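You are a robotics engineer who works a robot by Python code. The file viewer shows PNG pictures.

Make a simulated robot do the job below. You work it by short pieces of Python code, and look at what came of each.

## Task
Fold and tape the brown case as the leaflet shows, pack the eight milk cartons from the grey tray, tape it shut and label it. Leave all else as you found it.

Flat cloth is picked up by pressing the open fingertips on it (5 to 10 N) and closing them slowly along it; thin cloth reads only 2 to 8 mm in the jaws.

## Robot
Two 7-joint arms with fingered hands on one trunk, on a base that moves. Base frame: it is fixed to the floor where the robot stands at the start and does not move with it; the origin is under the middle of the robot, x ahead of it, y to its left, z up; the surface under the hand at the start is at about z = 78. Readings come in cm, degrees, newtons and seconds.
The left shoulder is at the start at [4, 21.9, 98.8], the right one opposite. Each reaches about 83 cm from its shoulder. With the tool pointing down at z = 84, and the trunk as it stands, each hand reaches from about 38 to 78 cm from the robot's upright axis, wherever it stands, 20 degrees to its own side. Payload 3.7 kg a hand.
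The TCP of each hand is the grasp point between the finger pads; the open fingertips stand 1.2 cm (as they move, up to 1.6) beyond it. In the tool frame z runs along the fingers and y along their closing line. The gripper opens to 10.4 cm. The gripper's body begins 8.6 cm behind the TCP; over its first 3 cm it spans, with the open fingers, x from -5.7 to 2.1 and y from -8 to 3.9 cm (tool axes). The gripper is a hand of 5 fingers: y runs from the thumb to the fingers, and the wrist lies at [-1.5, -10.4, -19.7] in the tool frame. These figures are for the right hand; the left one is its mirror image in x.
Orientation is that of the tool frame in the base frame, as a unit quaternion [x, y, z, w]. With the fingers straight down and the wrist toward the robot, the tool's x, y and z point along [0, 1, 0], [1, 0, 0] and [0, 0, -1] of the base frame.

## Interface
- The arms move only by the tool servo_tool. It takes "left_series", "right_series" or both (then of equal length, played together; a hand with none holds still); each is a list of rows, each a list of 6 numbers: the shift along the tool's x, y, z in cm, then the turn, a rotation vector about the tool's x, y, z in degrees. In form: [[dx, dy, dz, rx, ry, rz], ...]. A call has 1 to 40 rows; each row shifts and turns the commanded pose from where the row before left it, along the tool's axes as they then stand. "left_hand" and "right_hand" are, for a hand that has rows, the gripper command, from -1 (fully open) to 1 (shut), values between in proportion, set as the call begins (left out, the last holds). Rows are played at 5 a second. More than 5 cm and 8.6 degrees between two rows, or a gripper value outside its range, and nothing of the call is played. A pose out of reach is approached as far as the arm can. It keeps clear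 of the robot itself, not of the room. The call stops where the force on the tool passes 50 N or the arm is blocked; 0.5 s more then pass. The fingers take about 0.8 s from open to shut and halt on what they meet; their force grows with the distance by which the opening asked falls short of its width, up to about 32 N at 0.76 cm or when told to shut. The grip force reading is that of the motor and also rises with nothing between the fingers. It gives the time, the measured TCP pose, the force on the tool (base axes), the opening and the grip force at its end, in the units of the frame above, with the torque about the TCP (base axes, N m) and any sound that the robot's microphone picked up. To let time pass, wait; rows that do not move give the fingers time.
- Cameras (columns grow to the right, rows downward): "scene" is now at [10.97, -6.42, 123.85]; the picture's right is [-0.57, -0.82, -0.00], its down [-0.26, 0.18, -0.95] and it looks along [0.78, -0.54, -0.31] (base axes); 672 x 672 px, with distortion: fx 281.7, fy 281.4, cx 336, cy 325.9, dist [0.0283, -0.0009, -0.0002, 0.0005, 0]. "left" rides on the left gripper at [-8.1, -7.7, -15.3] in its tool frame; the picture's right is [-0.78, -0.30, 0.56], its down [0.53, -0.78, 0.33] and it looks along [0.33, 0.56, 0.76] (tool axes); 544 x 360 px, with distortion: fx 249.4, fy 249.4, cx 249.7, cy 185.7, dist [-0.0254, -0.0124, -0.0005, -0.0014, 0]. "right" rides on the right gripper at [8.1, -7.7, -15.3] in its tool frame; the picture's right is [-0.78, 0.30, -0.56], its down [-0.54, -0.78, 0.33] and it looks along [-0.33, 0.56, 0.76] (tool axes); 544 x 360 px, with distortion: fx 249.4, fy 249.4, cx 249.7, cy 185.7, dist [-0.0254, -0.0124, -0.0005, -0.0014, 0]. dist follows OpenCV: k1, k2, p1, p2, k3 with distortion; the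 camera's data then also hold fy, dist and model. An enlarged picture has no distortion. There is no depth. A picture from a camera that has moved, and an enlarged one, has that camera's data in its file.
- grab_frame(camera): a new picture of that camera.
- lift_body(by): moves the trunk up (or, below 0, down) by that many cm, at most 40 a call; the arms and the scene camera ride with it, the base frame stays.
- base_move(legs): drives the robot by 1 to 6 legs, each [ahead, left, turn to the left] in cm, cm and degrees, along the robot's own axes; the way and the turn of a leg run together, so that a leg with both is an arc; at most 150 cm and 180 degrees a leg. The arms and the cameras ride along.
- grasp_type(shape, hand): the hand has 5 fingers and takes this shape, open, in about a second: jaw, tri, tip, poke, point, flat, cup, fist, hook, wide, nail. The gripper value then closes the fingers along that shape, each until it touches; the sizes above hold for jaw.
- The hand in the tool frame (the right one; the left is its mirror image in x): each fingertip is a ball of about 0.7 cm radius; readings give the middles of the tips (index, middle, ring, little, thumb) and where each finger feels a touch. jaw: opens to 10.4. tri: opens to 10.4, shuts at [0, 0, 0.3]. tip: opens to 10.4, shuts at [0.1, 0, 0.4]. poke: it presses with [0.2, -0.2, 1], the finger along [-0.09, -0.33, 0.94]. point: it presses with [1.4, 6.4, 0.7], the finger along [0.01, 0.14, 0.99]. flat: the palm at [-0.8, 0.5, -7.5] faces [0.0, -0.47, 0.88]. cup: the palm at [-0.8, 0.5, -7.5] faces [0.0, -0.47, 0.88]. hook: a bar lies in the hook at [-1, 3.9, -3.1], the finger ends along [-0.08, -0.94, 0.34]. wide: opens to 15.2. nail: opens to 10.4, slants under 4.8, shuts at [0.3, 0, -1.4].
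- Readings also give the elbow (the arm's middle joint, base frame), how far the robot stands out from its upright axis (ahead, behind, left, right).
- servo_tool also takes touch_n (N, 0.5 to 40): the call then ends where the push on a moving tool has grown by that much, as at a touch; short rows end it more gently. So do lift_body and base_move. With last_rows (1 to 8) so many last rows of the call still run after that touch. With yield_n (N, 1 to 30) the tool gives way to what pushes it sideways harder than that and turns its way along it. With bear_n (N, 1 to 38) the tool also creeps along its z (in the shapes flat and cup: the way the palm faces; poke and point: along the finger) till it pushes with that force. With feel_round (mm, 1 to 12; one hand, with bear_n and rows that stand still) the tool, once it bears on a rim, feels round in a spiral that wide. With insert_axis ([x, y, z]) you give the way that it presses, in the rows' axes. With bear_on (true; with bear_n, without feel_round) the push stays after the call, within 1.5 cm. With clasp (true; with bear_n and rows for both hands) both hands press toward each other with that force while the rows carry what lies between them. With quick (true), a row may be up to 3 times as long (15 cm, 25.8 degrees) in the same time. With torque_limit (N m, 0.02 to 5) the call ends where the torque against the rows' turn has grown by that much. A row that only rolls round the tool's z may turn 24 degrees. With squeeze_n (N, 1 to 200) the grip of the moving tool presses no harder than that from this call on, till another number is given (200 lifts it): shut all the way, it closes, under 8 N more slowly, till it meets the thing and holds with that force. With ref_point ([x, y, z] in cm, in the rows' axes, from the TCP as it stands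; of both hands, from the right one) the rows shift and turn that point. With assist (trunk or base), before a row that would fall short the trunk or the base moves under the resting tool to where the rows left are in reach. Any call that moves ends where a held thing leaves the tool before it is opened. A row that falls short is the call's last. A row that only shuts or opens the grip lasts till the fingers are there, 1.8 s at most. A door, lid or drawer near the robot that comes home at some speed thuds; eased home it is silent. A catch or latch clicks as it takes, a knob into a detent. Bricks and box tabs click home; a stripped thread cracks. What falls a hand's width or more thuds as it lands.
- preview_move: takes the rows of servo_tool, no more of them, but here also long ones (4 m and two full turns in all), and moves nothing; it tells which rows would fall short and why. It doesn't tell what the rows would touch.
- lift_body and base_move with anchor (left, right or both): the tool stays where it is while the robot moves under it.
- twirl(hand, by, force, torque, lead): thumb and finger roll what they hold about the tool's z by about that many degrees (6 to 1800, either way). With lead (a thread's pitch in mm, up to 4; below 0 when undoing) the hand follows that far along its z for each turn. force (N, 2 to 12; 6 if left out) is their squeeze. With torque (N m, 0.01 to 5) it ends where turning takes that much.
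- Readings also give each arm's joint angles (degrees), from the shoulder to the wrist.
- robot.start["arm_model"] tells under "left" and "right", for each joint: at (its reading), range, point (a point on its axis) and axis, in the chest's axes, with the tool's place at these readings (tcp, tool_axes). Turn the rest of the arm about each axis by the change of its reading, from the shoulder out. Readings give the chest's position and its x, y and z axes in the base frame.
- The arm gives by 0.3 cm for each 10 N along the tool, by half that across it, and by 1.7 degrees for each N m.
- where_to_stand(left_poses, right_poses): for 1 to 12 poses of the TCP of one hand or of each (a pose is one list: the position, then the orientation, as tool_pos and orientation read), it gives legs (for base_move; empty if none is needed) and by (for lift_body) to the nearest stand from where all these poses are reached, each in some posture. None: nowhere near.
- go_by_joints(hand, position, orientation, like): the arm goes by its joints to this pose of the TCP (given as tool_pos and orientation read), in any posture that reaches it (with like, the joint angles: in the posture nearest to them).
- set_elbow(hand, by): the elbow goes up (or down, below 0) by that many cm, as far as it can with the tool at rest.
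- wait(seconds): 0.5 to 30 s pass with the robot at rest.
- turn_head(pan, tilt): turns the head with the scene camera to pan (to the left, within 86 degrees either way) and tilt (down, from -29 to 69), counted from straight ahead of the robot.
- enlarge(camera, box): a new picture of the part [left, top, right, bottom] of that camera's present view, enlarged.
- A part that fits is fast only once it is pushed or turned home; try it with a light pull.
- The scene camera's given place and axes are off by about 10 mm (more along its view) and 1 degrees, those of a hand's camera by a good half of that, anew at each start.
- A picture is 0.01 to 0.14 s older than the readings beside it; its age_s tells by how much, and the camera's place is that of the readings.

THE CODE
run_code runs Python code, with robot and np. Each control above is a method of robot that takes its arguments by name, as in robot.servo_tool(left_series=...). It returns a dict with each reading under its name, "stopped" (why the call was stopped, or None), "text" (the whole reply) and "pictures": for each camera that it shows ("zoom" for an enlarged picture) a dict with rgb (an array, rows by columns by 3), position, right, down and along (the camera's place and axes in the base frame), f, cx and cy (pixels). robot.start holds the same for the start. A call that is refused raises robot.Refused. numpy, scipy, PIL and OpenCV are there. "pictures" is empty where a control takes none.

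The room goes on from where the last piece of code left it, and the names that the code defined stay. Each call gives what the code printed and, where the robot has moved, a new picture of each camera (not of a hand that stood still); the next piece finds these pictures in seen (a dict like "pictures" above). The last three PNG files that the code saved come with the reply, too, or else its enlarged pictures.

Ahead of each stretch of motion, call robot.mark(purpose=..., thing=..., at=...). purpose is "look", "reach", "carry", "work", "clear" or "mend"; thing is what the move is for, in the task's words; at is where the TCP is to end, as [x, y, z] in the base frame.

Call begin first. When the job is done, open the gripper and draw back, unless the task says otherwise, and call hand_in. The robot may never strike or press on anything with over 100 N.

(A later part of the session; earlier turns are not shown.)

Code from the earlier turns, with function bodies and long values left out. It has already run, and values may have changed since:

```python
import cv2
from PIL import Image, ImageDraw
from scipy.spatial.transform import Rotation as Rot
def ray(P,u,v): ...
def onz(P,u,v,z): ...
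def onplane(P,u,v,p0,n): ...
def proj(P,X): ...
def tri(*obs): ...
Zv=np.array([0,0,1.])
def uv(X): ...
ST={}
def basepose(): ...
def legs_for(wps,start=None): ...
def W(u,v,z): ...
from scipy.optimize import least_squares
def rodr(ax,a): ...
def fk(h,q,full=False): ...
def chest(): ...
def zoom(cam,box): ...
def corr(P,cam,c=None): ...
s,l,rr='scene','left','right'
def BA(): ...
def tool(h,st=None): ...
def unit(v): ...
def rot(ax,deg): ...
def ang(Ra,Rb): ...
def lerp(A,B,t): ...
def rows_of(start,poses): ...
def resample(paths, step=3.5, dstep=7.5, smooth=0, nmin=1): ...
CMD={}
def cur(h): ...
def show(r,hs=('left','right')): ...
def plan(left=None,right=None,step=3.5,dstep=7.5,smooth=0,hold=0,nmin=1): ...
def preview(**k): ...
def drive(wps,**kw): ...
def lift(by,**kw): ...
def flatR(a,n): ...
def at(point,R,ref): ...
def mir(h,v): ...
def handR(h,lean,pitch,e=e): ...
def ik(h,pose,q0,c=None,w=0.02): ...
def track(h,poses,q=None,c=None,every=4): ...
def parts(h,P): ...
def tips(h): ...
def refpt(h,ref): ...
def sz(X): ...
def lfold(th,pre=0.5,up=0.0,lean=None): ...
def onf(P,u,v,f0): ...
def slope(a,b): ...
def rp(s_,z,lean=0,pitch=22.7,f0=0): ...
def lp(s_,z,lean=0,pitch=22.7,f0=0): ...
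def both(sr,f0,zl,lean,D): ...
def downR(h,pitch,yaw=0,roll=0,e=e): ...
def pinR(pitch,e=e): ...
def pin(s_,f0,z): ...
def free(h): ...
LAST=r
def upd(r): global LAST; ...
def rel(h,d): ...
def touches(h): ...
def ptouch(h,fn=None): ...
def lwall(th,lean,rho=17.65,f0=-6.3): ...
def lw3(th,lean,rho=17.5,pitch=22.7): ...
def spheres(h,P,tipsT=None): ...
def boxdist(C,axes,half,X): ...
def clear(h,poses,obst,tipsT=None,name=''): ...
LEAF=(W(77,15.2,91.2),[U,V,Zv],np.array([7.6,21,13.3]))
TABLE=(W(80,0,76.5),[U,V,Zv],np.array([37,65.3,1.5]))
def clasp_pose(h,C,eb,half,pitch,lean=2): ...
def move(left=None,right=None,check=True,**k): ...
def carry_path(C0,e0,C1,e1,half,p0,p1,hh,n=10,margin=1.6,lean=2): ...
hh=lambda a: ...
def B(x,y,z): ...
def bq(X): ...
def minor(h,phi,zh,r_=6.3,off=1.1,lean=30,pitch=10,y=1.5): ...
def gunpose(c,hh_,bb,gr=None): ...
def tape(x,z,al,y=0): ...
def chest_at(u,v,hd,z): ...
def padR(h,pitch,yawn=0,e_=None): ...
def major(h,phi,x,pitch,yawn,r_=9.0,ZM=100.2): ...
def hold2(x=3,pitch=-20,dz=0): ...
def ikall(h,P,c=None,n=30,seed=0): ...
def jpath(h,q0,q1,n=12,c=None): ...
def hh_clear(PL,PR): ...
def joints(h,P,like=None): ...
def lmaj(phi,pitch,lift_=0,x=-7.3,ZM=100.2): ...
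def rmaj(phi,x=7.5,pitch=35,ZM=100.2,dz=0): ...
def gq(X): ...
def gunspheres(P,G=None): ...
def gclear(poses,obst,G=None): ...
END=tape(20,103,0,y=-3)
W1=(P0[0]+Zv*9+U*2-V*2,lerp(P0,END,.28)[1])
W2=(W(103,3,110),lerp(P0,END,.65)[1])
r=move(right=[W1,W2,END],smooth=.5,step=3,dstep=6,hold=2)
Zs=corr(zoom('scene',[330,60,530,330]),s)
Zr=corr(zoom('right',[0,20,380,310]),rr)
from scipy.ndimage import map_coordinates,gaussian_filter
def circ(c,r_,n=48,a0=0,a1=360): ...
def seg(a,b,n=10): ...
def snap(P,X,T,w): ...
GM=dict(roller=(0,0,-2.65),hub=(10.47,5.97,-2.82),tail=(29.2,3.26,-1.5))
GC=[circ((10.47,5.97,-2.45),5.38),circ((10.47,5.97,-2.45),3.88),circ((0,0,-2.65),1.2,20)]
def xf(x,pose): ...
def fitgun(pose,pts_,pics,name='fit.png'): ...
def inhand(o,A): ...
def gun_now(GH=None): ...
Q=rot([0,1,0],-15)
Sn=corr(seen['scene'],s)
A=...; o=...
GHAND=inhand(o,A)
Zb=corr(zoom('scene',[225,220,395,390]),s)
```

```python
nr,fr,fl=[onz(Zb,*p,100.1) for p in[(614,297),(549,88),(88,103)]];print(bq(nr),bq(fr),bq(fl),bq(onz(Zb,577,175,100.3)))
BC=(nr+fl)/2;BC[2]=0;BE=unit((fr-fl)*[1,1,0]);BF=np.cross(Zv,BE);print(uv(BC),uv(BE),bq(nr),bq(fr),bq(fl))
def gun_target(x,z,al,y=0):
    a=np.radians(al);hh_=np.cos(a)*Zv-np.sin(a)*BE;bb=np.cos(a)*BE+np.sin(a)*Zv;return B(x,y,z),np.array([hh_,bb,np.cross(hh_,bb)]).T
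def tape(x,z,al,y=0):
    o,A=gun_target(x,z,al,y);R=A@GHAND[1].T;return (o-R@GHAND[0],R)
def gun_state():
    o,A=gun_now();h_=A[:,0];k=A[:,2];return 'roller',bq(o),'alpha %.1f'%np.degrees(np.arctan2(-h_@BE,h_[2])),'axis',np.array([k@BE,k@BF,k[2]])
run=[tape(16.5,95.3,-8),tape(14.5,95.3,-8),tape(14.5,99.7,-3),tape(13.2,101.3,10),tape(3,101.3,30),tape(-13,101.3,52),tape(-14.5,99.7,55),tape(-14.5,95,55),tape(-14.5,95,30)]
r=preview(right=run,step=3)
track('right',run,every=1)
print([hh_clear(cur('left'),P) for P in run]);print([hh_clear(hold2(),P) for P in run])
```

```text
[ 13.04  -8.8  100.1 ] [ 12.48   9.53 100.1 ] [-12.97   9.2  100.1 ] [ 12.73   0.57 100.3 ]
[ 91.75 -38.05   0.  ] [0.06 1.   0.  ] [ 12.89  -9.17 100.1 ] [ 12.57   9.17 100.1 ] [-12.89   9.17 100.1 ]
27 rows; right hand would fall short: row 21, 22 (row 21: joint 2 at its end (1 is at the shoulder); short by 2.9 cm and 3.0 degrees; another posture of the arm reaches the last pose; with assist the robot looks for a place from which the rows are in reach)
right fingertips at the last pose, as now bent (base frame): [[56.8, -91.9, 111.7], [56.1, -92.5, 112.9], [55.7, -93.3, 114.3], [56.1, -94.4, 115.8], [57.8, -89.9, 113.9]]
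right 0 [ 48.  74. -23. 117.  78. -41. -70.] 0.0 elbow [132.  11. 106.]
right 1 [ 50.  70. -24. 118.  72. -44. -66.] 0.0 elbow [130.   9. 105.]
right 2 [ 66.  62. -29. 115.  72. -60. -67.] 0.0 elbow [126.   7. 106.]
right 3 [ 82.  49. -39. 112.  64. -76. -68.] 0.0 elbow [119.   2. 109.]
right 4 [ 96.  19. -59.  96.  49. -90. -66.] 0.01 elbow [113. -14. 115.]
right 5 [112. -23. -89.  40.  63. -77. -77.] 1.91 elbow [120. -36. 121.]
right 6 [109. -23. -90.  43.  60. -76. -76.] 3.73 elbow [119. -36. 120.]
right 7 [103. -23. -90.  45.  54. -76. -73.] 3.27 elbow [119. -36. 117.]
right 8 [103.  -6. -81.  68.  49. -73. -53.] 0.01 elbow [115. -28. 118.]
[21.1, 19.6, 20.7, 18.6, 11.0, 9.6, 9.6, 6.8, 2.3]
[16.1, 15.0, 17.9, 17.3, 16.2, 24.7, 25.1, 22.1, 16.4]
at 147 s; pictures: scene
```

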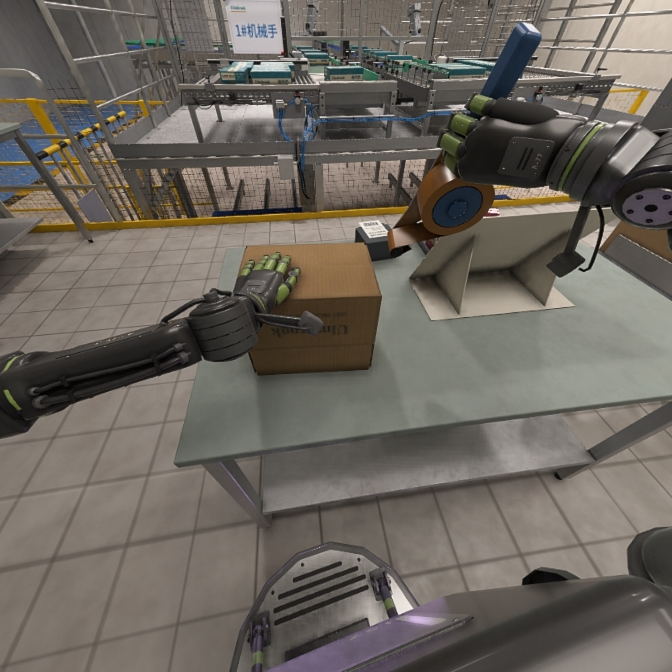

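```python
robot.mark(purpose='carry',thing='tape gun to the right end of the seam',at=list(run[0][0]))
cl=cur('left');pl0=tool('left')
drive([(150.7,-47.5,188)],anchor='both')
show(LAST);print(uv(tool('left')[0]-pl0[0]));ptouch('left',bq)
CMD['left']=(cl[0]+tool('left')[0]-pl0[0],cl[1])
print(gun_state())
r=preview(right=run,step=3)
Zb=corr(zoom('scene',[250,220,420,390]),s)
```

```text
drive None [150.83 -47.62 187.4 ]
stopped: None t 149.8
left uv [ 96.35 -44.12  94.4 ] F [0.48 0.88 6.6 ] T [-0.05  0.34 -0.04] gap 9.61 grip 0.1 q [77.8, 10.3, -84.3, 101.8, 17.5, -76.9, 77.2]
right uv [ 96.1  -15.13 121.38] F [ 0.32  0.26 -4.2 ] T [-0.04 -0.07 -0.01] gap 1.07 grip 32.0 q [55.3, 99.7, -35.9, 115.6, 120.3, -15.7, -105.8]
  | left_touch: [-, [1.14, 10.35, -1.41], [3.27, 9.33, -1.81], -, [-3.45, 5.56, -4.14]]
  | right_touch: [[0.6, 0.99, 0.41], [-0.95, 0.81, 0.34], [-2.66, 0.6, 0.13], [-4.26, 0.48, -1.26], [0.0, -1.3, 0.3]]
[ 0.06 -0.13  0.07]
left tips [[-3.73, 2.32, 100.91], [-5.89, 3.73, 100.91], [-8.21, 3.08, 100.79], [-10.72, 0.84, 101.13], [-1.91, -2.32, 101.23]]
   touch [None, [-5.92, 3.75, 100.3], [-8.17, 2.93, 100.19], None, [-2.04, -2.27, 100.62]]
('roller', array([ 17.06,   1.56, 103.97]), 'alpha -9.6', 'axis', array([0.04, 0.97, 0.24]))
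27 rows; every row is in reach
right fingertips at the last pose, as now bent (base frame): [[57.1, -92.0, 111.4], [56.3, -92.7, 112.8], [55.7, -93.5, 114.2], [56.2, -94.8, 115.7], [57.9, -90.2, 113.9]]
at 150 s; pictures: scene, 199_zoom.png
```

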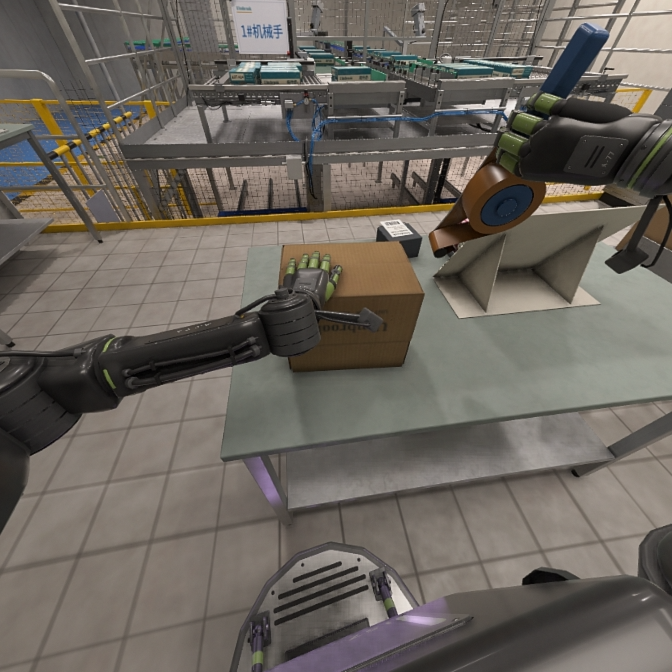

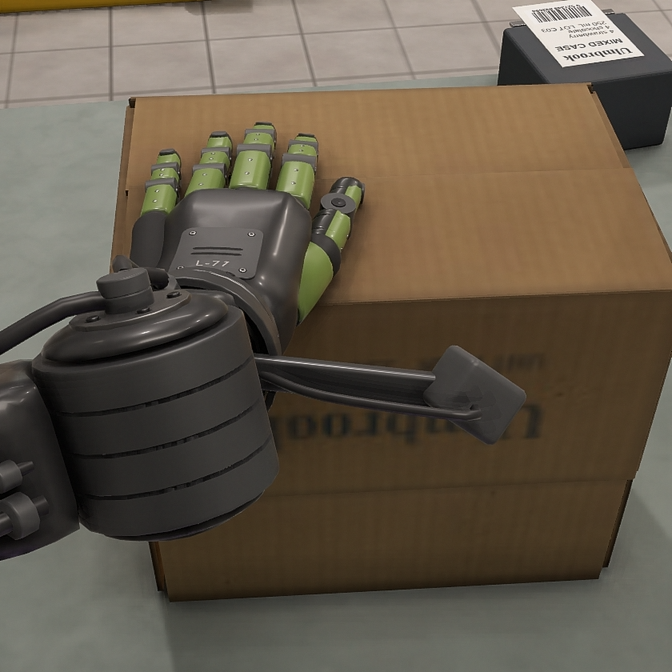

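```python
fr,fl=[onz(Zb,*p,100.1) for p in[(587,83),(136,97)]];print(bq(fr),bq(fl),bq(onz(Zb,127,189,100.3)),bq(onz(Zb,627,169,100.3)))
robot.mark(purpose='reach',thing='tape onto the right end wall',at=list(tape(14.5,95.3,-8)[0]))
r=move(right=[tape(17.2,99,-8),tape(16.1,95.3,-8)],step=2.5,dstep=5,smooth=.4,hold=1)
def regun(pics_scene=None):
    global GHAND
    Zr=corr(zoom('right',[0,0,380,290]),rr);o,A=gun_now()
    c=proj(corr(robot.grab_frame(camera='scene')['pictures']['scene'],s),o+A@np.array([6,3,0]))[0]
    Zs=corr(zoom('scene',[max(0,c[0]-95),max(0,c[1]-95),min(672,c[0]+95),min(672,c[1]+95)]),s)
    return Zr,Zs
Zr,Zs=regun()
```

```text
[ 12.57   9.09 100.1 ] [-12.88   9.24 100.1 ] [-12.8   -0.02 100.3 ] [ 12.52   0.05 100.3 ]
stopped: None t 151.5
right uv [ 93.03 -16.24 113.47] F [-0.02 -0.45 -4.5 ] T [-0.05  0.01  0.01] gap 1.06 grip 31.4 q [47.7, 89.8, -30.4, 109.5, 111.0, -29.3, -97.6]
  | left_touch: [[-1.2, 9.31, -1.9], [1.07, 10.26, -1.42], [3.19, 7.32, -3.2], -, [-3.63, 5.58, -4.07]]
  | right_touch: [[0.77, 0.96, 0.39], [-1.09, 0.69, 0.39], [-2.77, 0.52, 0.14], [-4.06, 0.36, -1.3], [-0.05, -1.25, 0.22]]
  | right joints allow a turn about the tool's z of: [20.0, -190.0]
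   right 6 rows; off target [0.03 0.09 0.03] 0.13
at 151 s; pictures: scene, right, left, 203_zoom.png, 205_zoom.png
```

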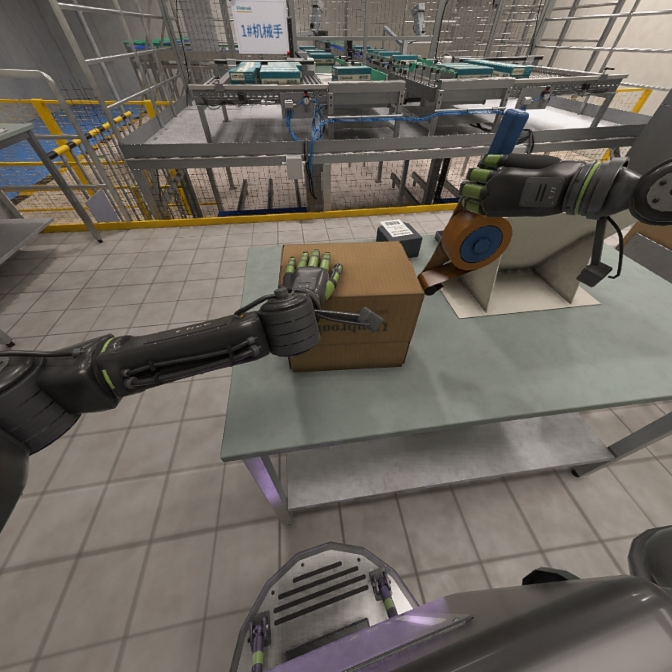

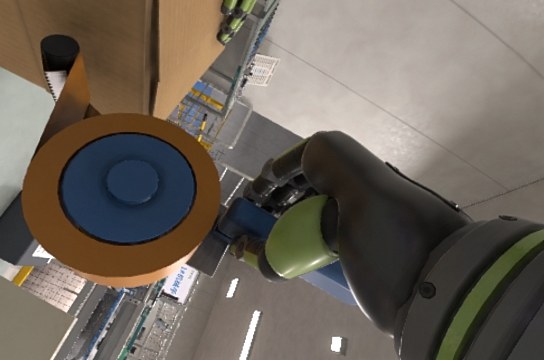

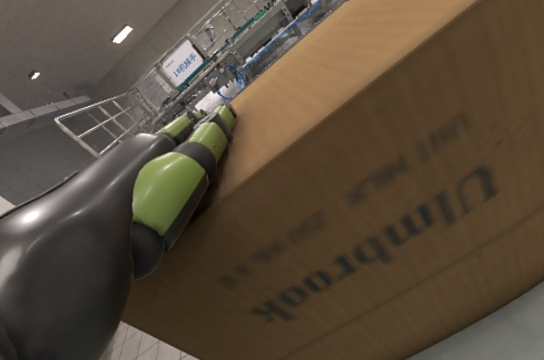

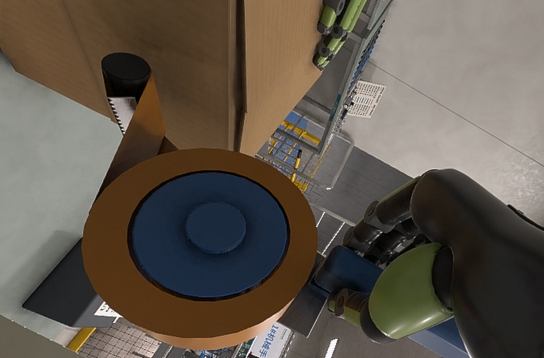

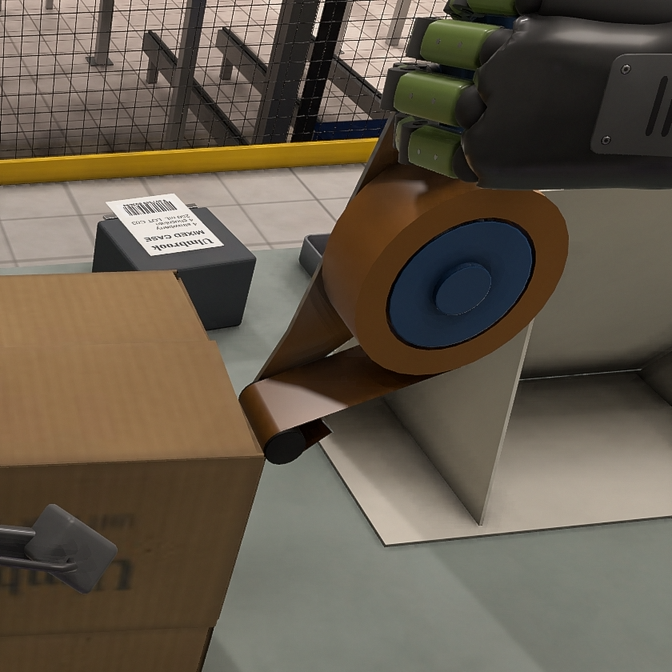

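```python
def refit(Zr,Zs,pts_):
    global GHAND
    o,A=fitgun(gun_now(),pts_,[Zr,Zs]);GHAND=inhand(o,A);print(GHAND[0],np.degrees(Rot.from_matrix(GHAND[1]@np.diag([-1.,-1,1])).as_rotvec()));print(gun_state())
refit(Zr,Zs,[(Zs,'hub',464,290),(Zr,'hub',216,227),(Zs,'roller',285,446),(Zr,'roller',126,66)])
```

```text
[17.62  4.97  4.34] [ -1.22 -13.71   6.59]
('roller', array([17.35, -0.19, 95.2 ]), 'alpha -5.2', 'axis', array([-0.03,  1.  , -0.  ]))
at 151 s; pictures: fit.png
```

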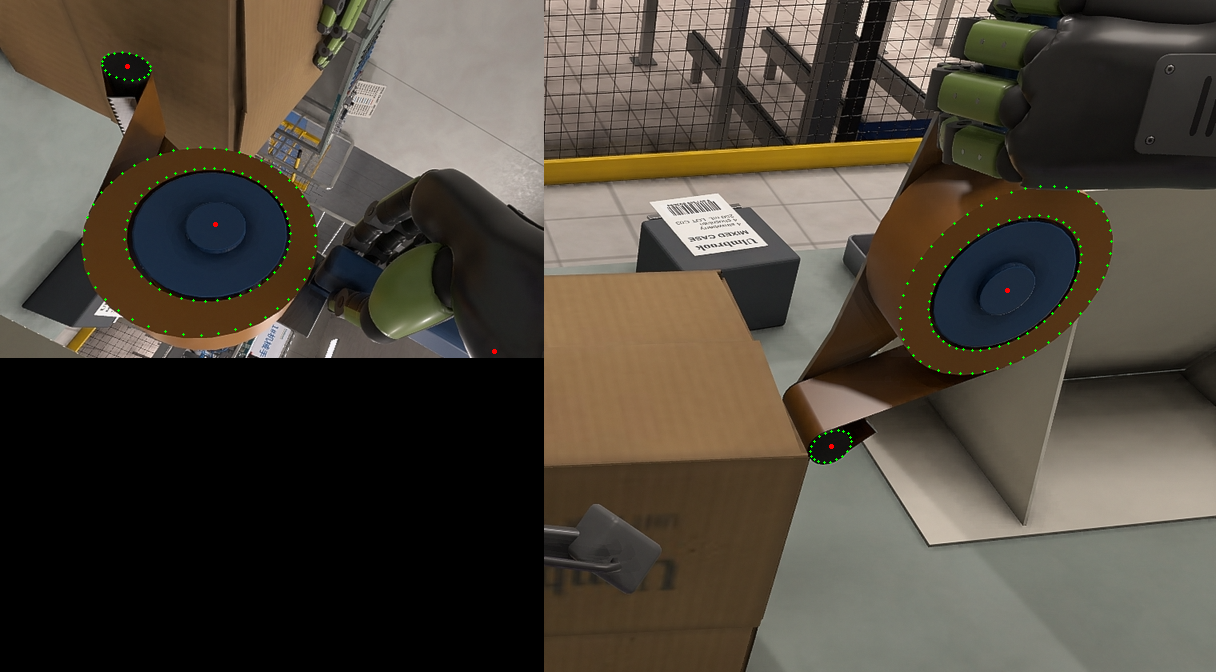

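```python
robot.mark(purpose='work',thing='tape: stick it on the right end wall',at=list(tape(14.5,95.3,-6)[0]))
r=move(right=[tape(15.3,95.2,-6)],step=1.5,quiet=True)
r=move(right=[tape(12.8,95.2,-6)],step=0.4,touch_n=3);print(gun_state());show(r,['left'])
Zr,Zs=regun()
```

```text
stopped: None t 154.3
right uv [ 92.88 -20.55 113.43] F [ 0.44  0.97 -3.2 ] T [ 0.16 -0.01  0.01] gap 1.0 grip 32.2 q [51.0, 82.4, -30.3, 115.4, 85.4, -32.8, -73.7]
  | left_touch: [[-1.15, 9.31, -1.99], [1.12, 10.29, -1.4], -, -, [-3.54, 5.59, -4.14]]
  | right_touch: [[0.78, 0.7, 0.43], [-1.01, 0.74, 0.49], [-2.79, 0.75, 0.05], [-4.17, 0.61, -1.21], [-0.07, -1.42, 0.23]]
  | right joints allow a turn about the tool's z of: [10.0, -200.0]
   right 7 rows; off target [ 0.06 -0.03  0.03] 0.28
('roller', array([12.86, -0.04, 95.21]), 'alpha -5.7', 'axis', array([-0.,  1.,  0.]))
stopped: None t 154.3
left uv [ 96.34 -44.    94.65] F [-0.12 -0.94  3.6 ] T [ 0.12  0.22 -0.02] gap 9.62 grip 0.1 q [77.8, 10.3, -84.2, 102.1, 17.1, -76.9, 77.4]
  | left_touch: [[-1.15, 9.31, -1.99], [1.12, 10.29, -1.4], -, -, [-3.54, 5.59, -4.14]]
  | right_touch: [[0.78, 0.7, 0.43], [-1.01, 0.74, 0.49], [-2.79, 0.75, 0.05], [-4.17, 0.61, -1.21], [-0.07, -1.42, 0.23]]
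  | right joints allow a turn about the tool's z of: [10.0, -200.0]
at 154 s; pictures: scene, right, left, 211_zoom.png, 213_zoom.png
```

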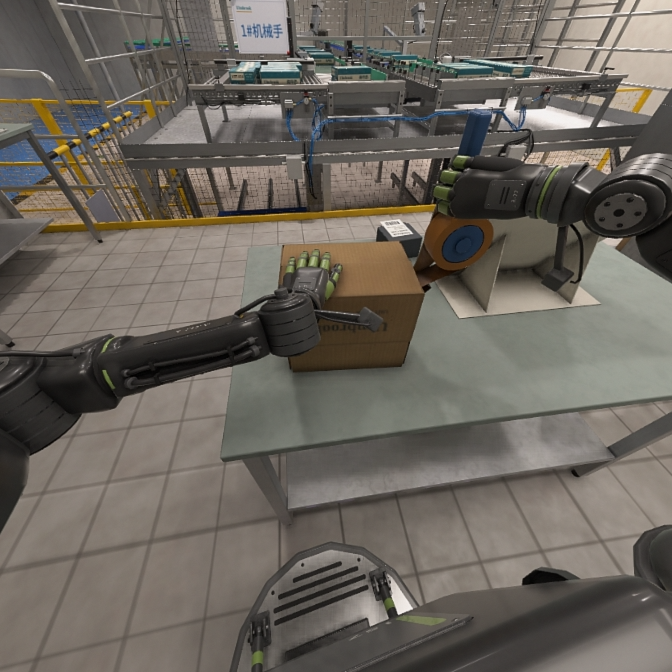

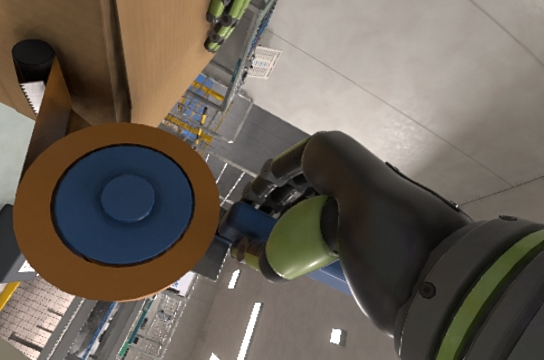

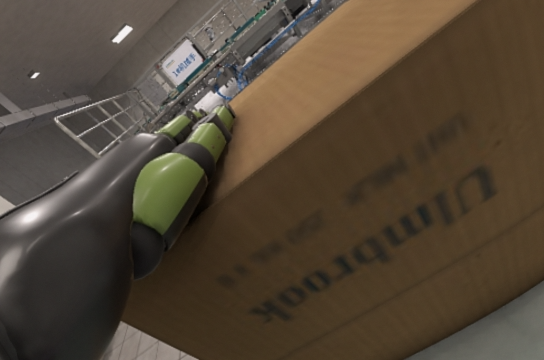

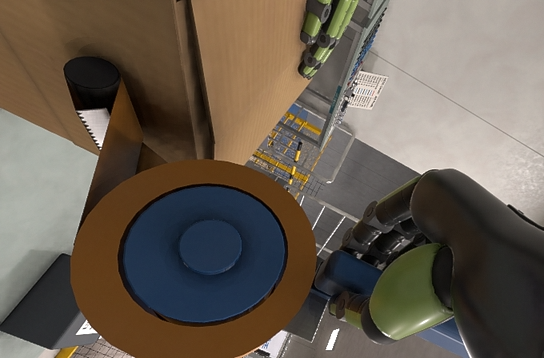

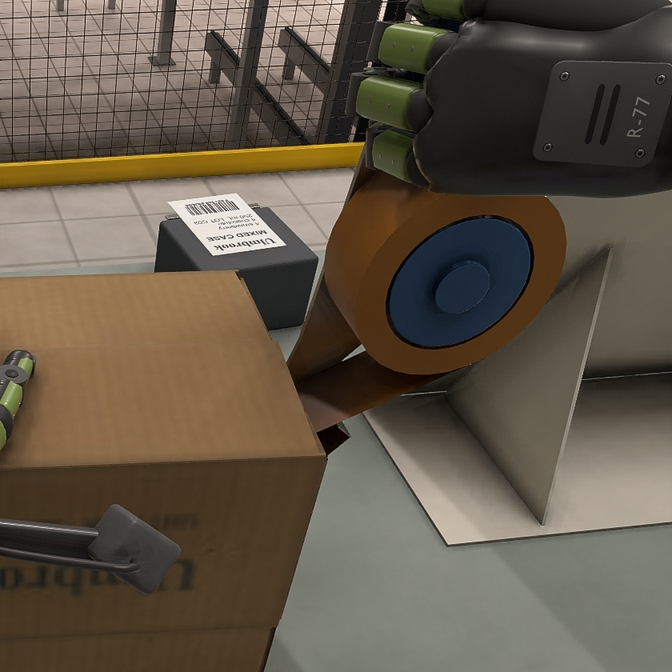

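```python
def refit_auto(extra=[]):
    # colour-based start from the hand camera, then the edge fit
    global GHAND
    Zr,Zs=regun();im=Zr['rgb'].astype(int)
    blue=((im[...,2]>im[...,0]+12)&(im[...,2]>im[...,1]+4)).astype(np.uint8);blue=cv2.morphologyEx(blue,cv2.MORPH_CLOSE,np.ones((5,5),np.uint8))
    n,lab,stt,cen=cv2.connectedComponentsWithStats(blue);i=1+np.argmax(stt[1:,4]);c=cen[i]
    o,A=gun_now();p,R=tool('right');best=None
    for dz in np.arange(-24,24.1,1.0):
        for dy in np.arange(-14,14.1,1.0):
            Q=R@rot([0,0,1],dz)@rot([0,1,0],dy)@R.T;o2=p+Q@(o-p);A2=Q@A
            u=proj(Zr,o2+circ((10.47,5.97,-2.45),3.88,12)[0]@A2.T).mean(0);d=np.linalg.norm(u-c)
            if best is None or d<best[0]: best=(d,o2,A2)
    _,o,A=best;pp=[(Zr,k,*proj(Zr,o+A@np.array(GM[k]))[0]) for k in('hub','roller')]+[(Zs,k,*proj(Zs,o+A@np.array(GM[k]))[0]) for k in('hub','tail')]
    o,A=fitgun((o,A),pp+extra,[Zr,Zs]);GHAND=inhand(o,A);print('in hand',GHAND[0],np.degrees(Rot.from_matrix(GHAND[1]@np.diag([-1.,-1,1])).as_rotvec()));print(gun_state())
    return Zr,Zs
refit(Zr,Zs,[(Zs,'hub',462,288),(Zr,'hub',210,246),(Zr,'roller',92,72)])
r=move(left=[rel('left',-Zv*0.4)],right=[rel('right',-BE*1.5)],step=0.4,hold=3)
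Zr,Zs=refit_auto()
```

```text
[18.2   3.05  4.04] [ -3.25 -12.24   0.4 ]
('roller', array([14.79, -0.48, 94.75]), 'alpha 0.2', 'axis', array([-0.05,  1.  , -0.03]))
stopped: None t 156.2
left uv [ 96.34 -43.81  94.23] F [ 0.11 -0.72  4.7 ] T [0.16 0.25 0.02] gap 0.01 grip 0.0 q [77.4, 10.2, -84.4, 101.8, 16.4, -76.8, 77.7]
right uv [ 92.56 -22.17 113.35] F [ 0.32  2.9  -4.1 ] T [ 0.41 -0.01  0.  ] gap 1.07 grip 32.1 q [52.4, 79.5, -30.6, 116.6, 80.0, -35.4, -69.4]
  | left_mean force: [-0.57, 0.25, 5.5]
  | left_touch: [[-1.05, 9.2, -1.94], [1.09, 10.27, -1.34], [3.2, 9.36, -1.85], -, [-2.39, 2.56, -6.33]]
  | right_mean force: [1.14, 2.12, -3.69]
  | right_touch: [[0.6, 0.53, 0.27], [-1.07, 0.64, 0.38], [-2.81, 0.7, 0.16], [-4.11, 0.7, -1.24], [-0.05, -1.61, 0.25]]
  | left joints allow a turn about the tool's z of: [60.0, -120.0]
  | right joints allow a turn about the tool's z of: [10.0, -200.0]
   left 7 rows; off target [-0.16  0.27  0.71] 1.67
   right 7 rows; off target [-0.17 -0.15 -0.05] 0.63
in hand [17.76  1.77  5.57] [ -7.45 -21.32  -4.9 ]
('roller', array([14.56,  1.33, 94.74]), 'alpha 4.8', 'axis', array([-0.14,  0.98,  0.13]))
at 157 s; pictures: scene, right, left, fit.png
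```

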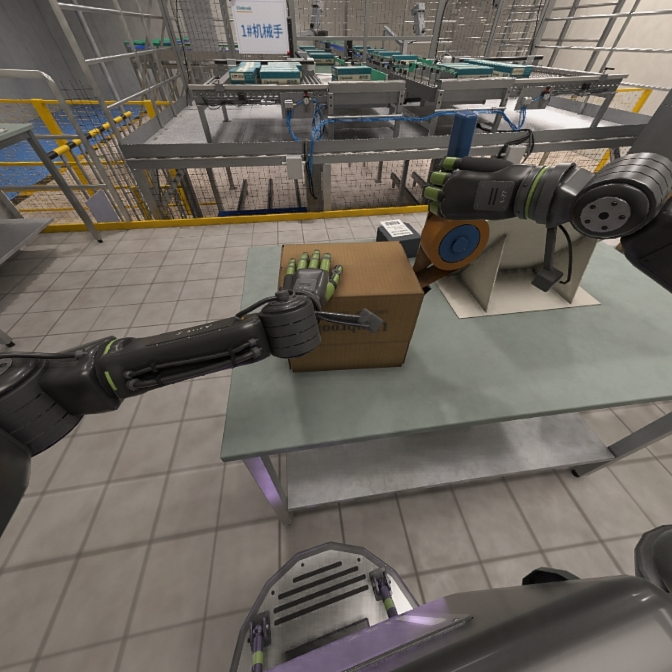

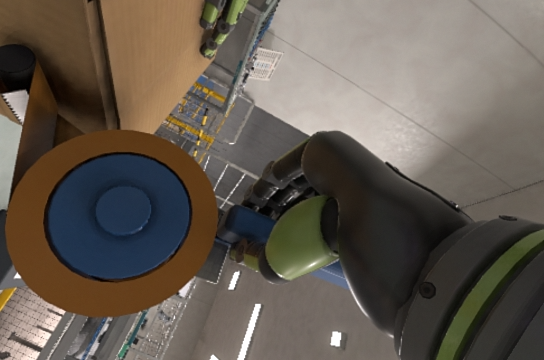

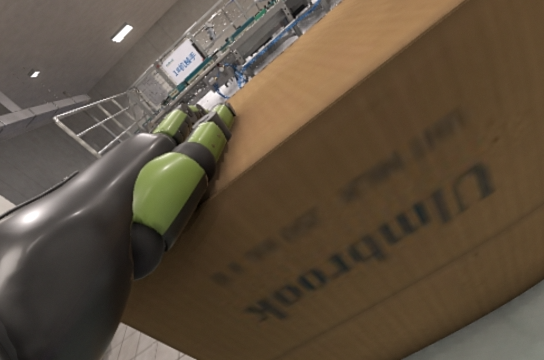

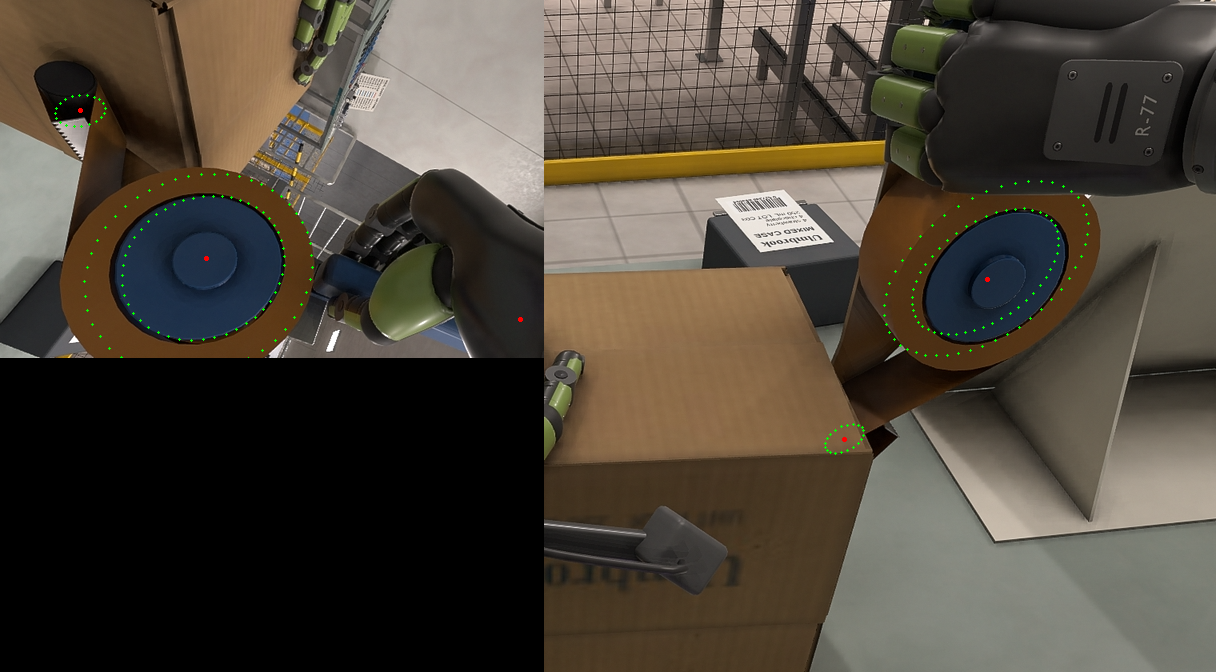

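```python
refit(Zr,Zs,[(Zs,'hub',455,281),(Zr,'hub',206,260),(Zr,'roller',64,77)])
from scipy.optimize import minimize
def masks(P):
    im=P['rgb'].astype(float)+4;r_,g_,b_=im[...,0],im[...,1],im[...,2]
    blue=((b_>1.35*r_)&(b_>1.1*g_)).astype(float);org=((r_>1.42*g_)&(r_>2.1*b_)).astype(float)
    dark=((im.max(2)<55)&(im.max(2)<1.3*im.min(2))).astype(float)
    return blue,org,dark
def coarse(pics):
    o0,A0=gun_now();p,R=tool('right');M=[[gaussian_filter(m,3) for m in masks(P)] for P in pics]
    C=(10.47,5.97,-2.45);sets=[(circ(C,3.4,24)[0],0,1),(circ(C,4.3,24)[0],1,1),(circ(C,4.3,24)[0],0,-1),(circ(C,5.05,24)[0],1,1),(circ((0,0,-2.65),0.8,8)[0],2,.7)]
    X=np.vstack([a for a,_,_ in sets]);idx=np.cumsum([0]+[len(a) for a,_,_ in sets])
    def pose(x):
        Q=R@Rot.from_rotvec(np.radians(x[:3])).as_matrix()@R.T;return p+Q@(o0-p)+R@x[3:6]*0.1,Q@A0
    def cost(x):
        o,A=pose(x);c=0
        for P,m in zip(pics,M):
            u=proj(P,o+X@A.T)
            for j,(a,k,w) in enumerate(sets):
                uu=u[idx[j]:idx[j+1]];c-=w*map_coordinates(m[k],[uu[:,1],uu[:,0]],order=1,mode='nearest').mean()
        return c+2e-4*(x[:3]**2).sum()*.3+2e-3*(x[3:]**2).sum()
    st=sorted([(cost(np.array([0,dy,dz,0,0,0.])),dy,dz) for dz in np.arange(-24,24.1,2) for dy in np.arange(-12,12.1,2)])[:3]
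    best=min([minimize(cost,[0,dy,dz,0,0,0],method='Powell',options=dict(xtol=.05,ftol=1e-4)) for _,dy,dz in st],key=lambda s_:s_.fun)
    return pose(best.x)
def refit_auto():
    global GHAND
    Zr=corr(zoom('right',[0,0,420,360]),rr);o,A=gun_now()
    Sn=corr(robot.grab_frame(camera='scene')['pictures']['scene'],s);c=proj(Sn,o+A@np.array([6,3,0]))[0]
    Zs=corr(zoom('scene',[max(0,c[0]-105),max(0,c[1]-105),min(672,c[0]+105),min(672,c[1]+105)]),s)
    o,A=coarse([Zr,Zs])
    pp=[(Zr,k,*proj(Zr,o+A@np.array(GM[k]))[0]) for k in('hub','roller')]+[(Zs,k,*proj(Zs,o+A@np.array(GM[k]))[0]) for k in('hub','tail')]
    o,A=fitgun((o,A),pp,[Zr,Zs]);GHAND=inhand(o,A);print('in hand',GHAND[0],np.degrees(Rot.from_matrix(GHAND[1]@np.diag([-1.,-1,1])).as_rotvec()));print(gun_state())
    return Zr,Zs
Zr,Zs=refit_auto()
```

```text
[18.51  1.59  3.43] [ -5.49 -11.62  -3.21]
('roller', array([14.72, -0.93, 94.52]), 'alpha 3.9', 'axis', array([-0.09,  1.  , -0.04]))
in hand [18.47  1.61  3.48] [ -5.24 -11.77  -2.96]
('roller', array([14.7 , -0.88, 94.54]), 'alpha 3.7', 'axis', array([-0.09,  1.  , -0.04]))
at 157 s; pictures: fit.png
```

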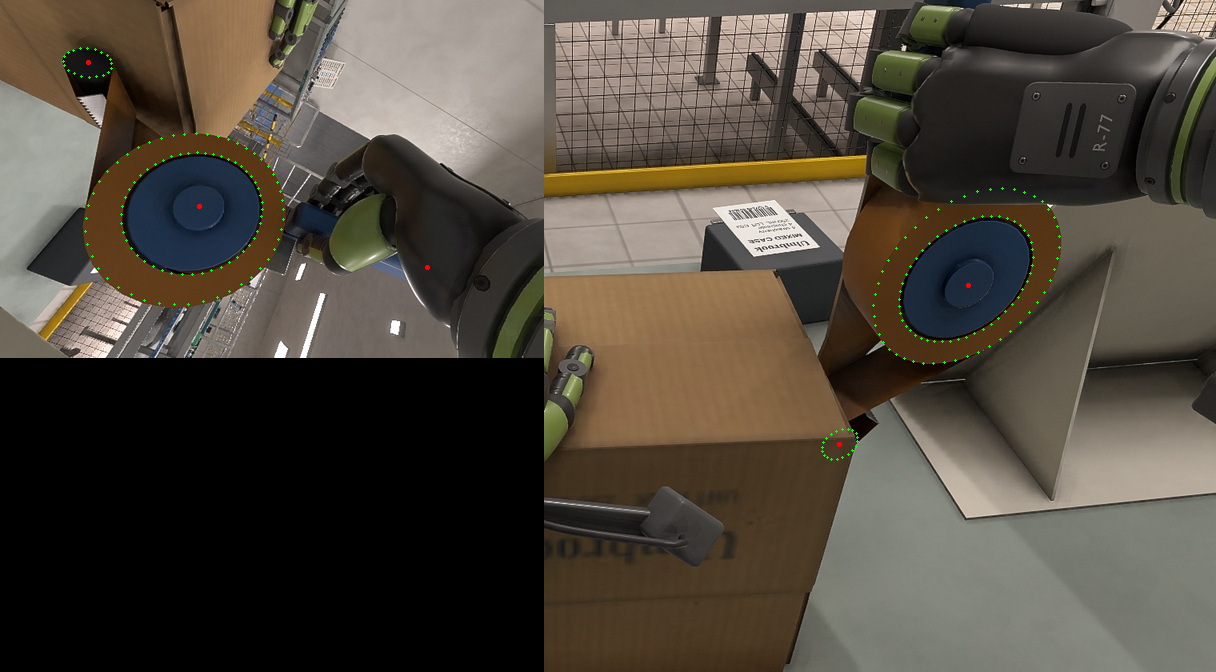

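```python
robot.mark(purpose='work',thing='tape: roll it up the right end wall',at=list(tape(14.4,99.5,-3)[0]))
r=move(right=[tape(14.45,95.5,0,y=-0.5),tape(14.4,97.8,-3,y=-0.1)],step=0.7,dstep=2,hold=2);show(r,['left'])
Zr,Zs=refit_auto()
Z=zoom('right',[0,0,180,180])
```

```text
stopped: None t 158.9
right uv [ 92.65 -20.25 116.36] F [ 0.01  1.66 -4.7 ] T [ 0.36 -0.01  0.05] gap 1.04 grip 32.2 q [52.6, 81.0, -28.4, 116.8, 73.8, -33.5, -58.4]
  | left_mean force: [-0.53, -0.48, 6.47]
  | left_touch: [[-1.2, 9.34, -1.99], -, [3.29, 9.43, -1.82], -, [-2.97, 3.39, -5.2]]
  | right_mean force: [1.25, 2.14, -4.24]
  | right_touch: [[0.99, 0.53, 0.19], [-0.99, 0.63, 0.38], [-2.67, 0.7, 0.06], [-4.01, 0.78, -1.32], [0.15, -1.68, 0.28]]
  | right joints allow a turn about the tool's z of: [10.0, -200.0]
   right 9 rows; off target [-0.05  0.02  0.  ] 0.81
stopped: None t 158.9
left uv [ 96.34 -43.83  94.28] F [-0.15 -0.4   5.9 ] T [0.13 0.27 0.05] gap 9.58 grip 0.0 q [77.4, 10.3, -84.3, 101.9, 16.4, -76.7, 77.6]
  | left_mean force: [-0.53, -0.48, 6.47]
  | left_touch: [[-1.2, 9.34, -1.99], -, [3.29, 9.43, -1.82], -, [-2.97, 3.39, -5.2]]
  | right_mean force: [1.25, 2.14, -4.24]
  | right_touch: [[0.99, 0.53, 0.19], [-0.99, 0.63, 0.38], [-2.67, 0.7, 0.06], [-4.01, 0.78, -1.32], [0.15, -1.68, 0.28]]
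  | right joints allow a turn about the tool's z of: [10.0, -200.0]
in hand [18.65  1.77  3.68] [ -5.8  -11.83  -2.8 ]
('roller', array([14.51,  0.07, 97.56]), 'alpha -2.4', 'axis', array([-0.01,  1.  , -0.  ]))
at 159 s; pictures: scene, right, fit.png
```

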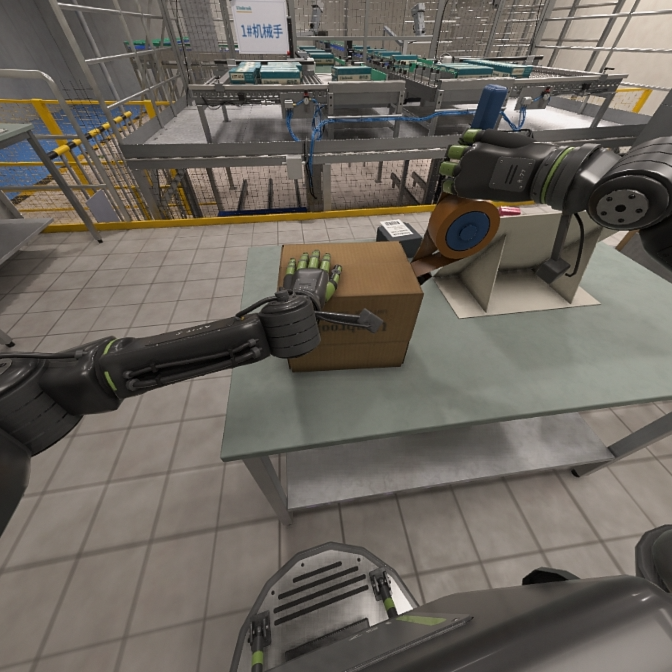

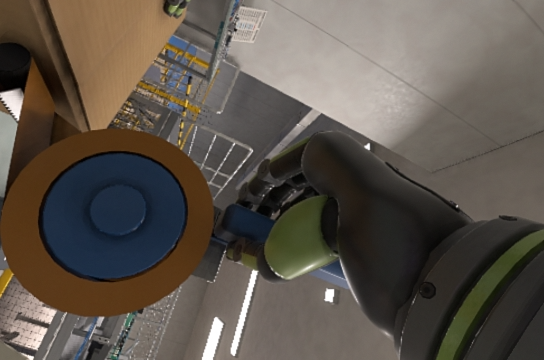

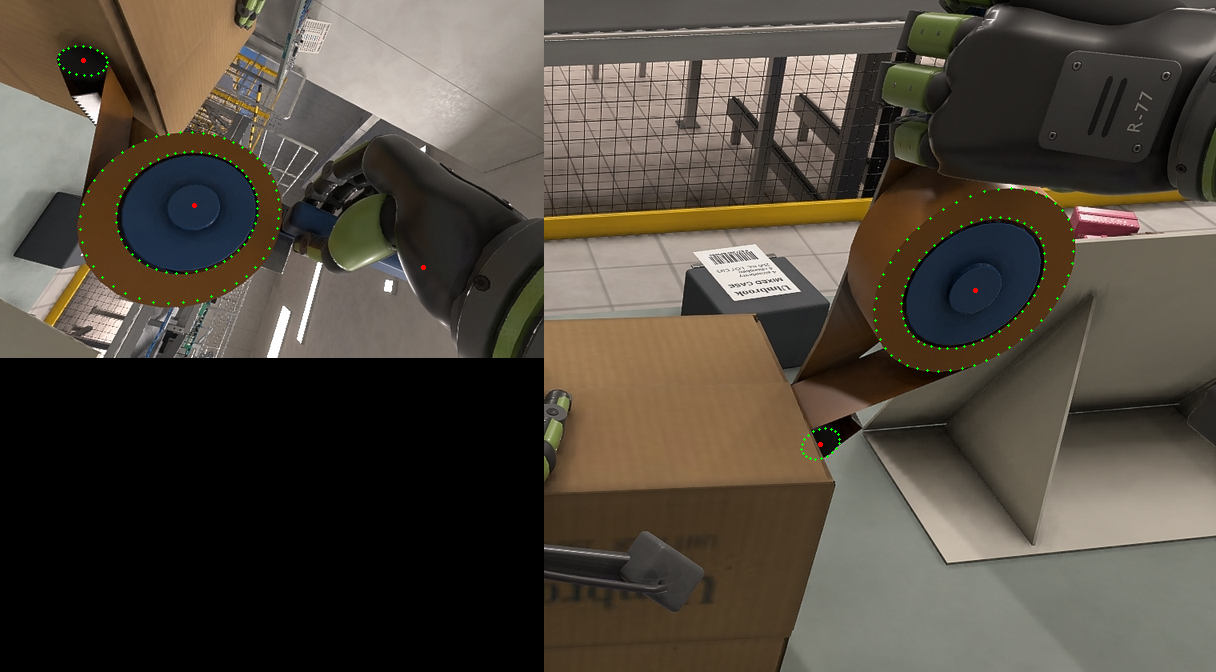

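```python
Z=zoom('right',[0,0,130,150]);Z=zoom('scene',[395,235,465,305])
```

```text
at 159 s; pictures: 231_zoom.png, 232_zoom.png
```

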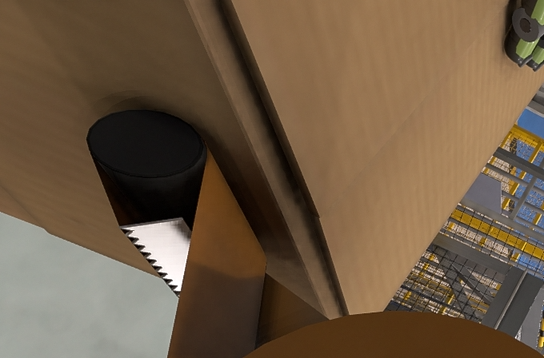

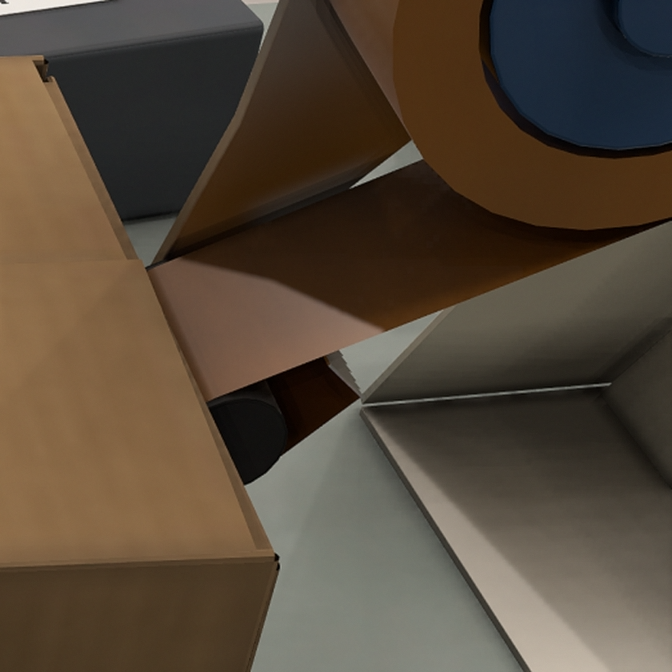

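```python
ways=[tape(17.5,97.5,-12),tape(17.2,96,-30),tape(16.6,95.0,-48)]
ps=plan(right=ways,smooth=.4,dstep=6);gclear(ps['right'],[LEAF]);clear('right',ps['right'],[LEAF,TABLE])
robot.mark(purpose='mend',thing='tape: set the roller on the end wall more firmly',at=list(ways[-1][0]))
r=move(right=ways,smooth=.4,dstep=6,hold=2)
Zr,Zs=refit_auto()
```

```text
gun [[8.1 7.  6.6 6.5 6.3 6.2 6.1 6. ]]
 right [[15.7 13.7 12.  10.7  9.5  8.7  8.3  8. ]
 [29.7 28.3 26.6 24.8 23.  21.2 19.3 17.6]]
stopped: None t 162.0
right uv [ 93.51  -5.71 105.88] F [ 0.03 -0.31 -4.2 ] T [0.17 0.   0.01] gap 0.95 grip 32.4 q [5.1, 39.5, 36.8, 99.7, 109.4, -42.2, -95.9]
  | left_mean force: [-0.1, -0.07, 6.51]
  | left_touch: [-, [1.14, 10.35, -1.29], -, -, [-3.0, 3.44, -5.25]]
  | right_mean force: [0.07, 0.33, -4.32]
  | right_touch: [[0.85, 0.58, 0.33], [-0.96, 0.58, 0.47], [-2.67, 0.54, -0.02], [-4.06, 0.56, -1.34], [0.21, -1.54, 0.32]]
  | right joints allow a turn about the tool's z of: [30.0, -190.0]
   right 10 rows; off target [-0.07  0.05  0.08] 0.29
in hand [18.72  2.54  3.74] [ -3.7  -12.45  -0.02]
('roller', array([16.14,  0.16, 95.54]), 'alpha -50.3', 'axis', array([ 0.04,  1.  , -0.03]))
at 162 s; pictures: scene, right, fit.png
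```

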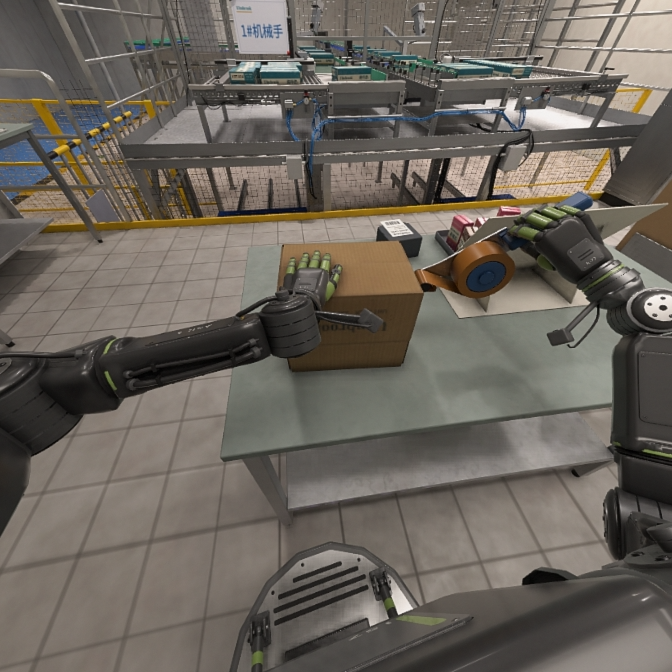

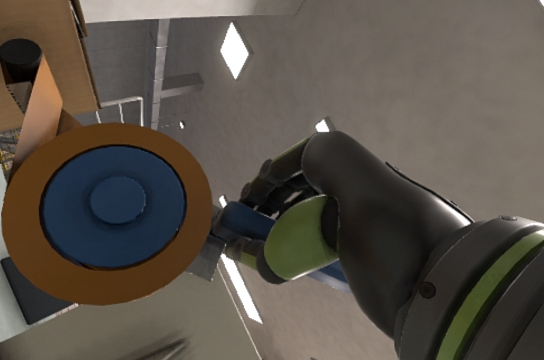

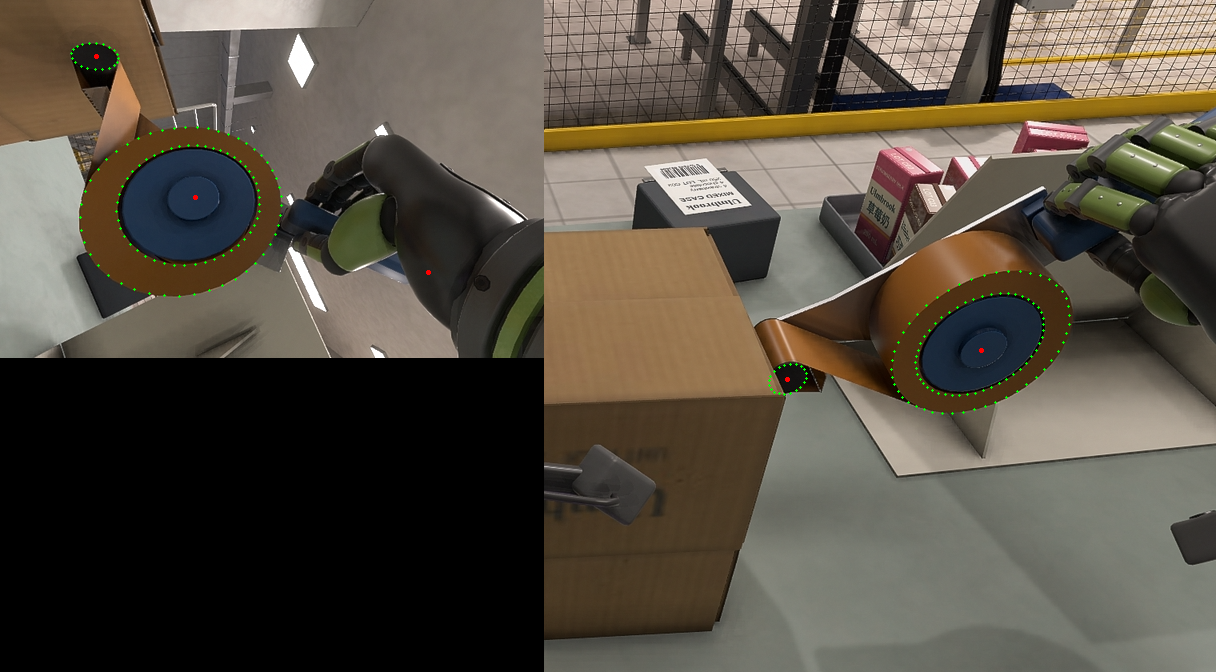

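```python
T0=tape(14.5,95.4,-50)
robot.mark(purpose='work',thing='tape: stick it on the right end wall',at=list(T0[0]))
r=move(right=[T0,(T0[0]-BE*1.5+Zv*1.6,T0[1])],step=0.6,hold=3);show(r,['left'])
Zr,Zs=refit_auto()
Z=zoom('right',[0,0,130,150])
```

```text
stopped: None t 164.5
right uv [ 93.17  -8.89 107.42] F [-0.34  3.14 -4.2 ] T [ 0.37 -0.03  0.05] gap 0.99 grip 31.6 q [6.3, 40.3, 33.1, 103.0, 107.7, -39.4, -93.3]
  | left_mean force: [-0.64, -0.02, 6.23]
  | left_touch: [[-1.07, 9.35, -1.82], [1.12, 10.29, -1.32], -, -, [-3.07, 3.35, -5.24]]
  | right_mean force: [0.94, 1.95, -4.25]
  | right_touch: [[0.46, 0.6, 0.27], [-0.97, 0.69, 0.49], [-2.73, 0.96, 0.13], [-4.14, 0.98, -1.23], [-0.16, -1.68, 0.25]]
  | right joints allow a turn about the tool's z of: [30.0, -190.0]
   right 10 rows; off target [-0.02 -0.01  0.  ] 0.55
stopped: None t 164.5
left uv [ 96.32 -43.82  94.27] F [-0.33 -0.48  5.5 ] T [0.1  0.26 0.06] gap 0.01 grip 0.1 q [77.4, 10.3, -84.4, 101.8, 16.3, -76.7, 77.7]
  | left_mean force: [-0.64, -0.02, 6.23]
  | left_touch: [[-1.07, 9.35, -1.82], [1.12, 10.29, -1.32], -, -, [-3.07, 3.35, -5.24]]
  | right_mean force: [0.94, 1.95, -4.25]
  | right_touch: [[0.46, 0.6, 0.27], [-0.97, 0.69, 0.49], [-2.73, 0.96, 0.13], [-4.14, 0.98, -1.23], [-0.16, -1.68, 0.25]]
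  | right joints allow a turn about the tool's z of: [30.0, -190.0]
in hand [18.61  0.58  3.79] [ -3.6  -11.96  -6.16]
('roller', array([14.41, -0.08, 95.49]), 'alpha -43.6', 'axis', array([-0.01,  1.  , -0.01]))
at 165 s; pictures: scene, right, fit.png
```

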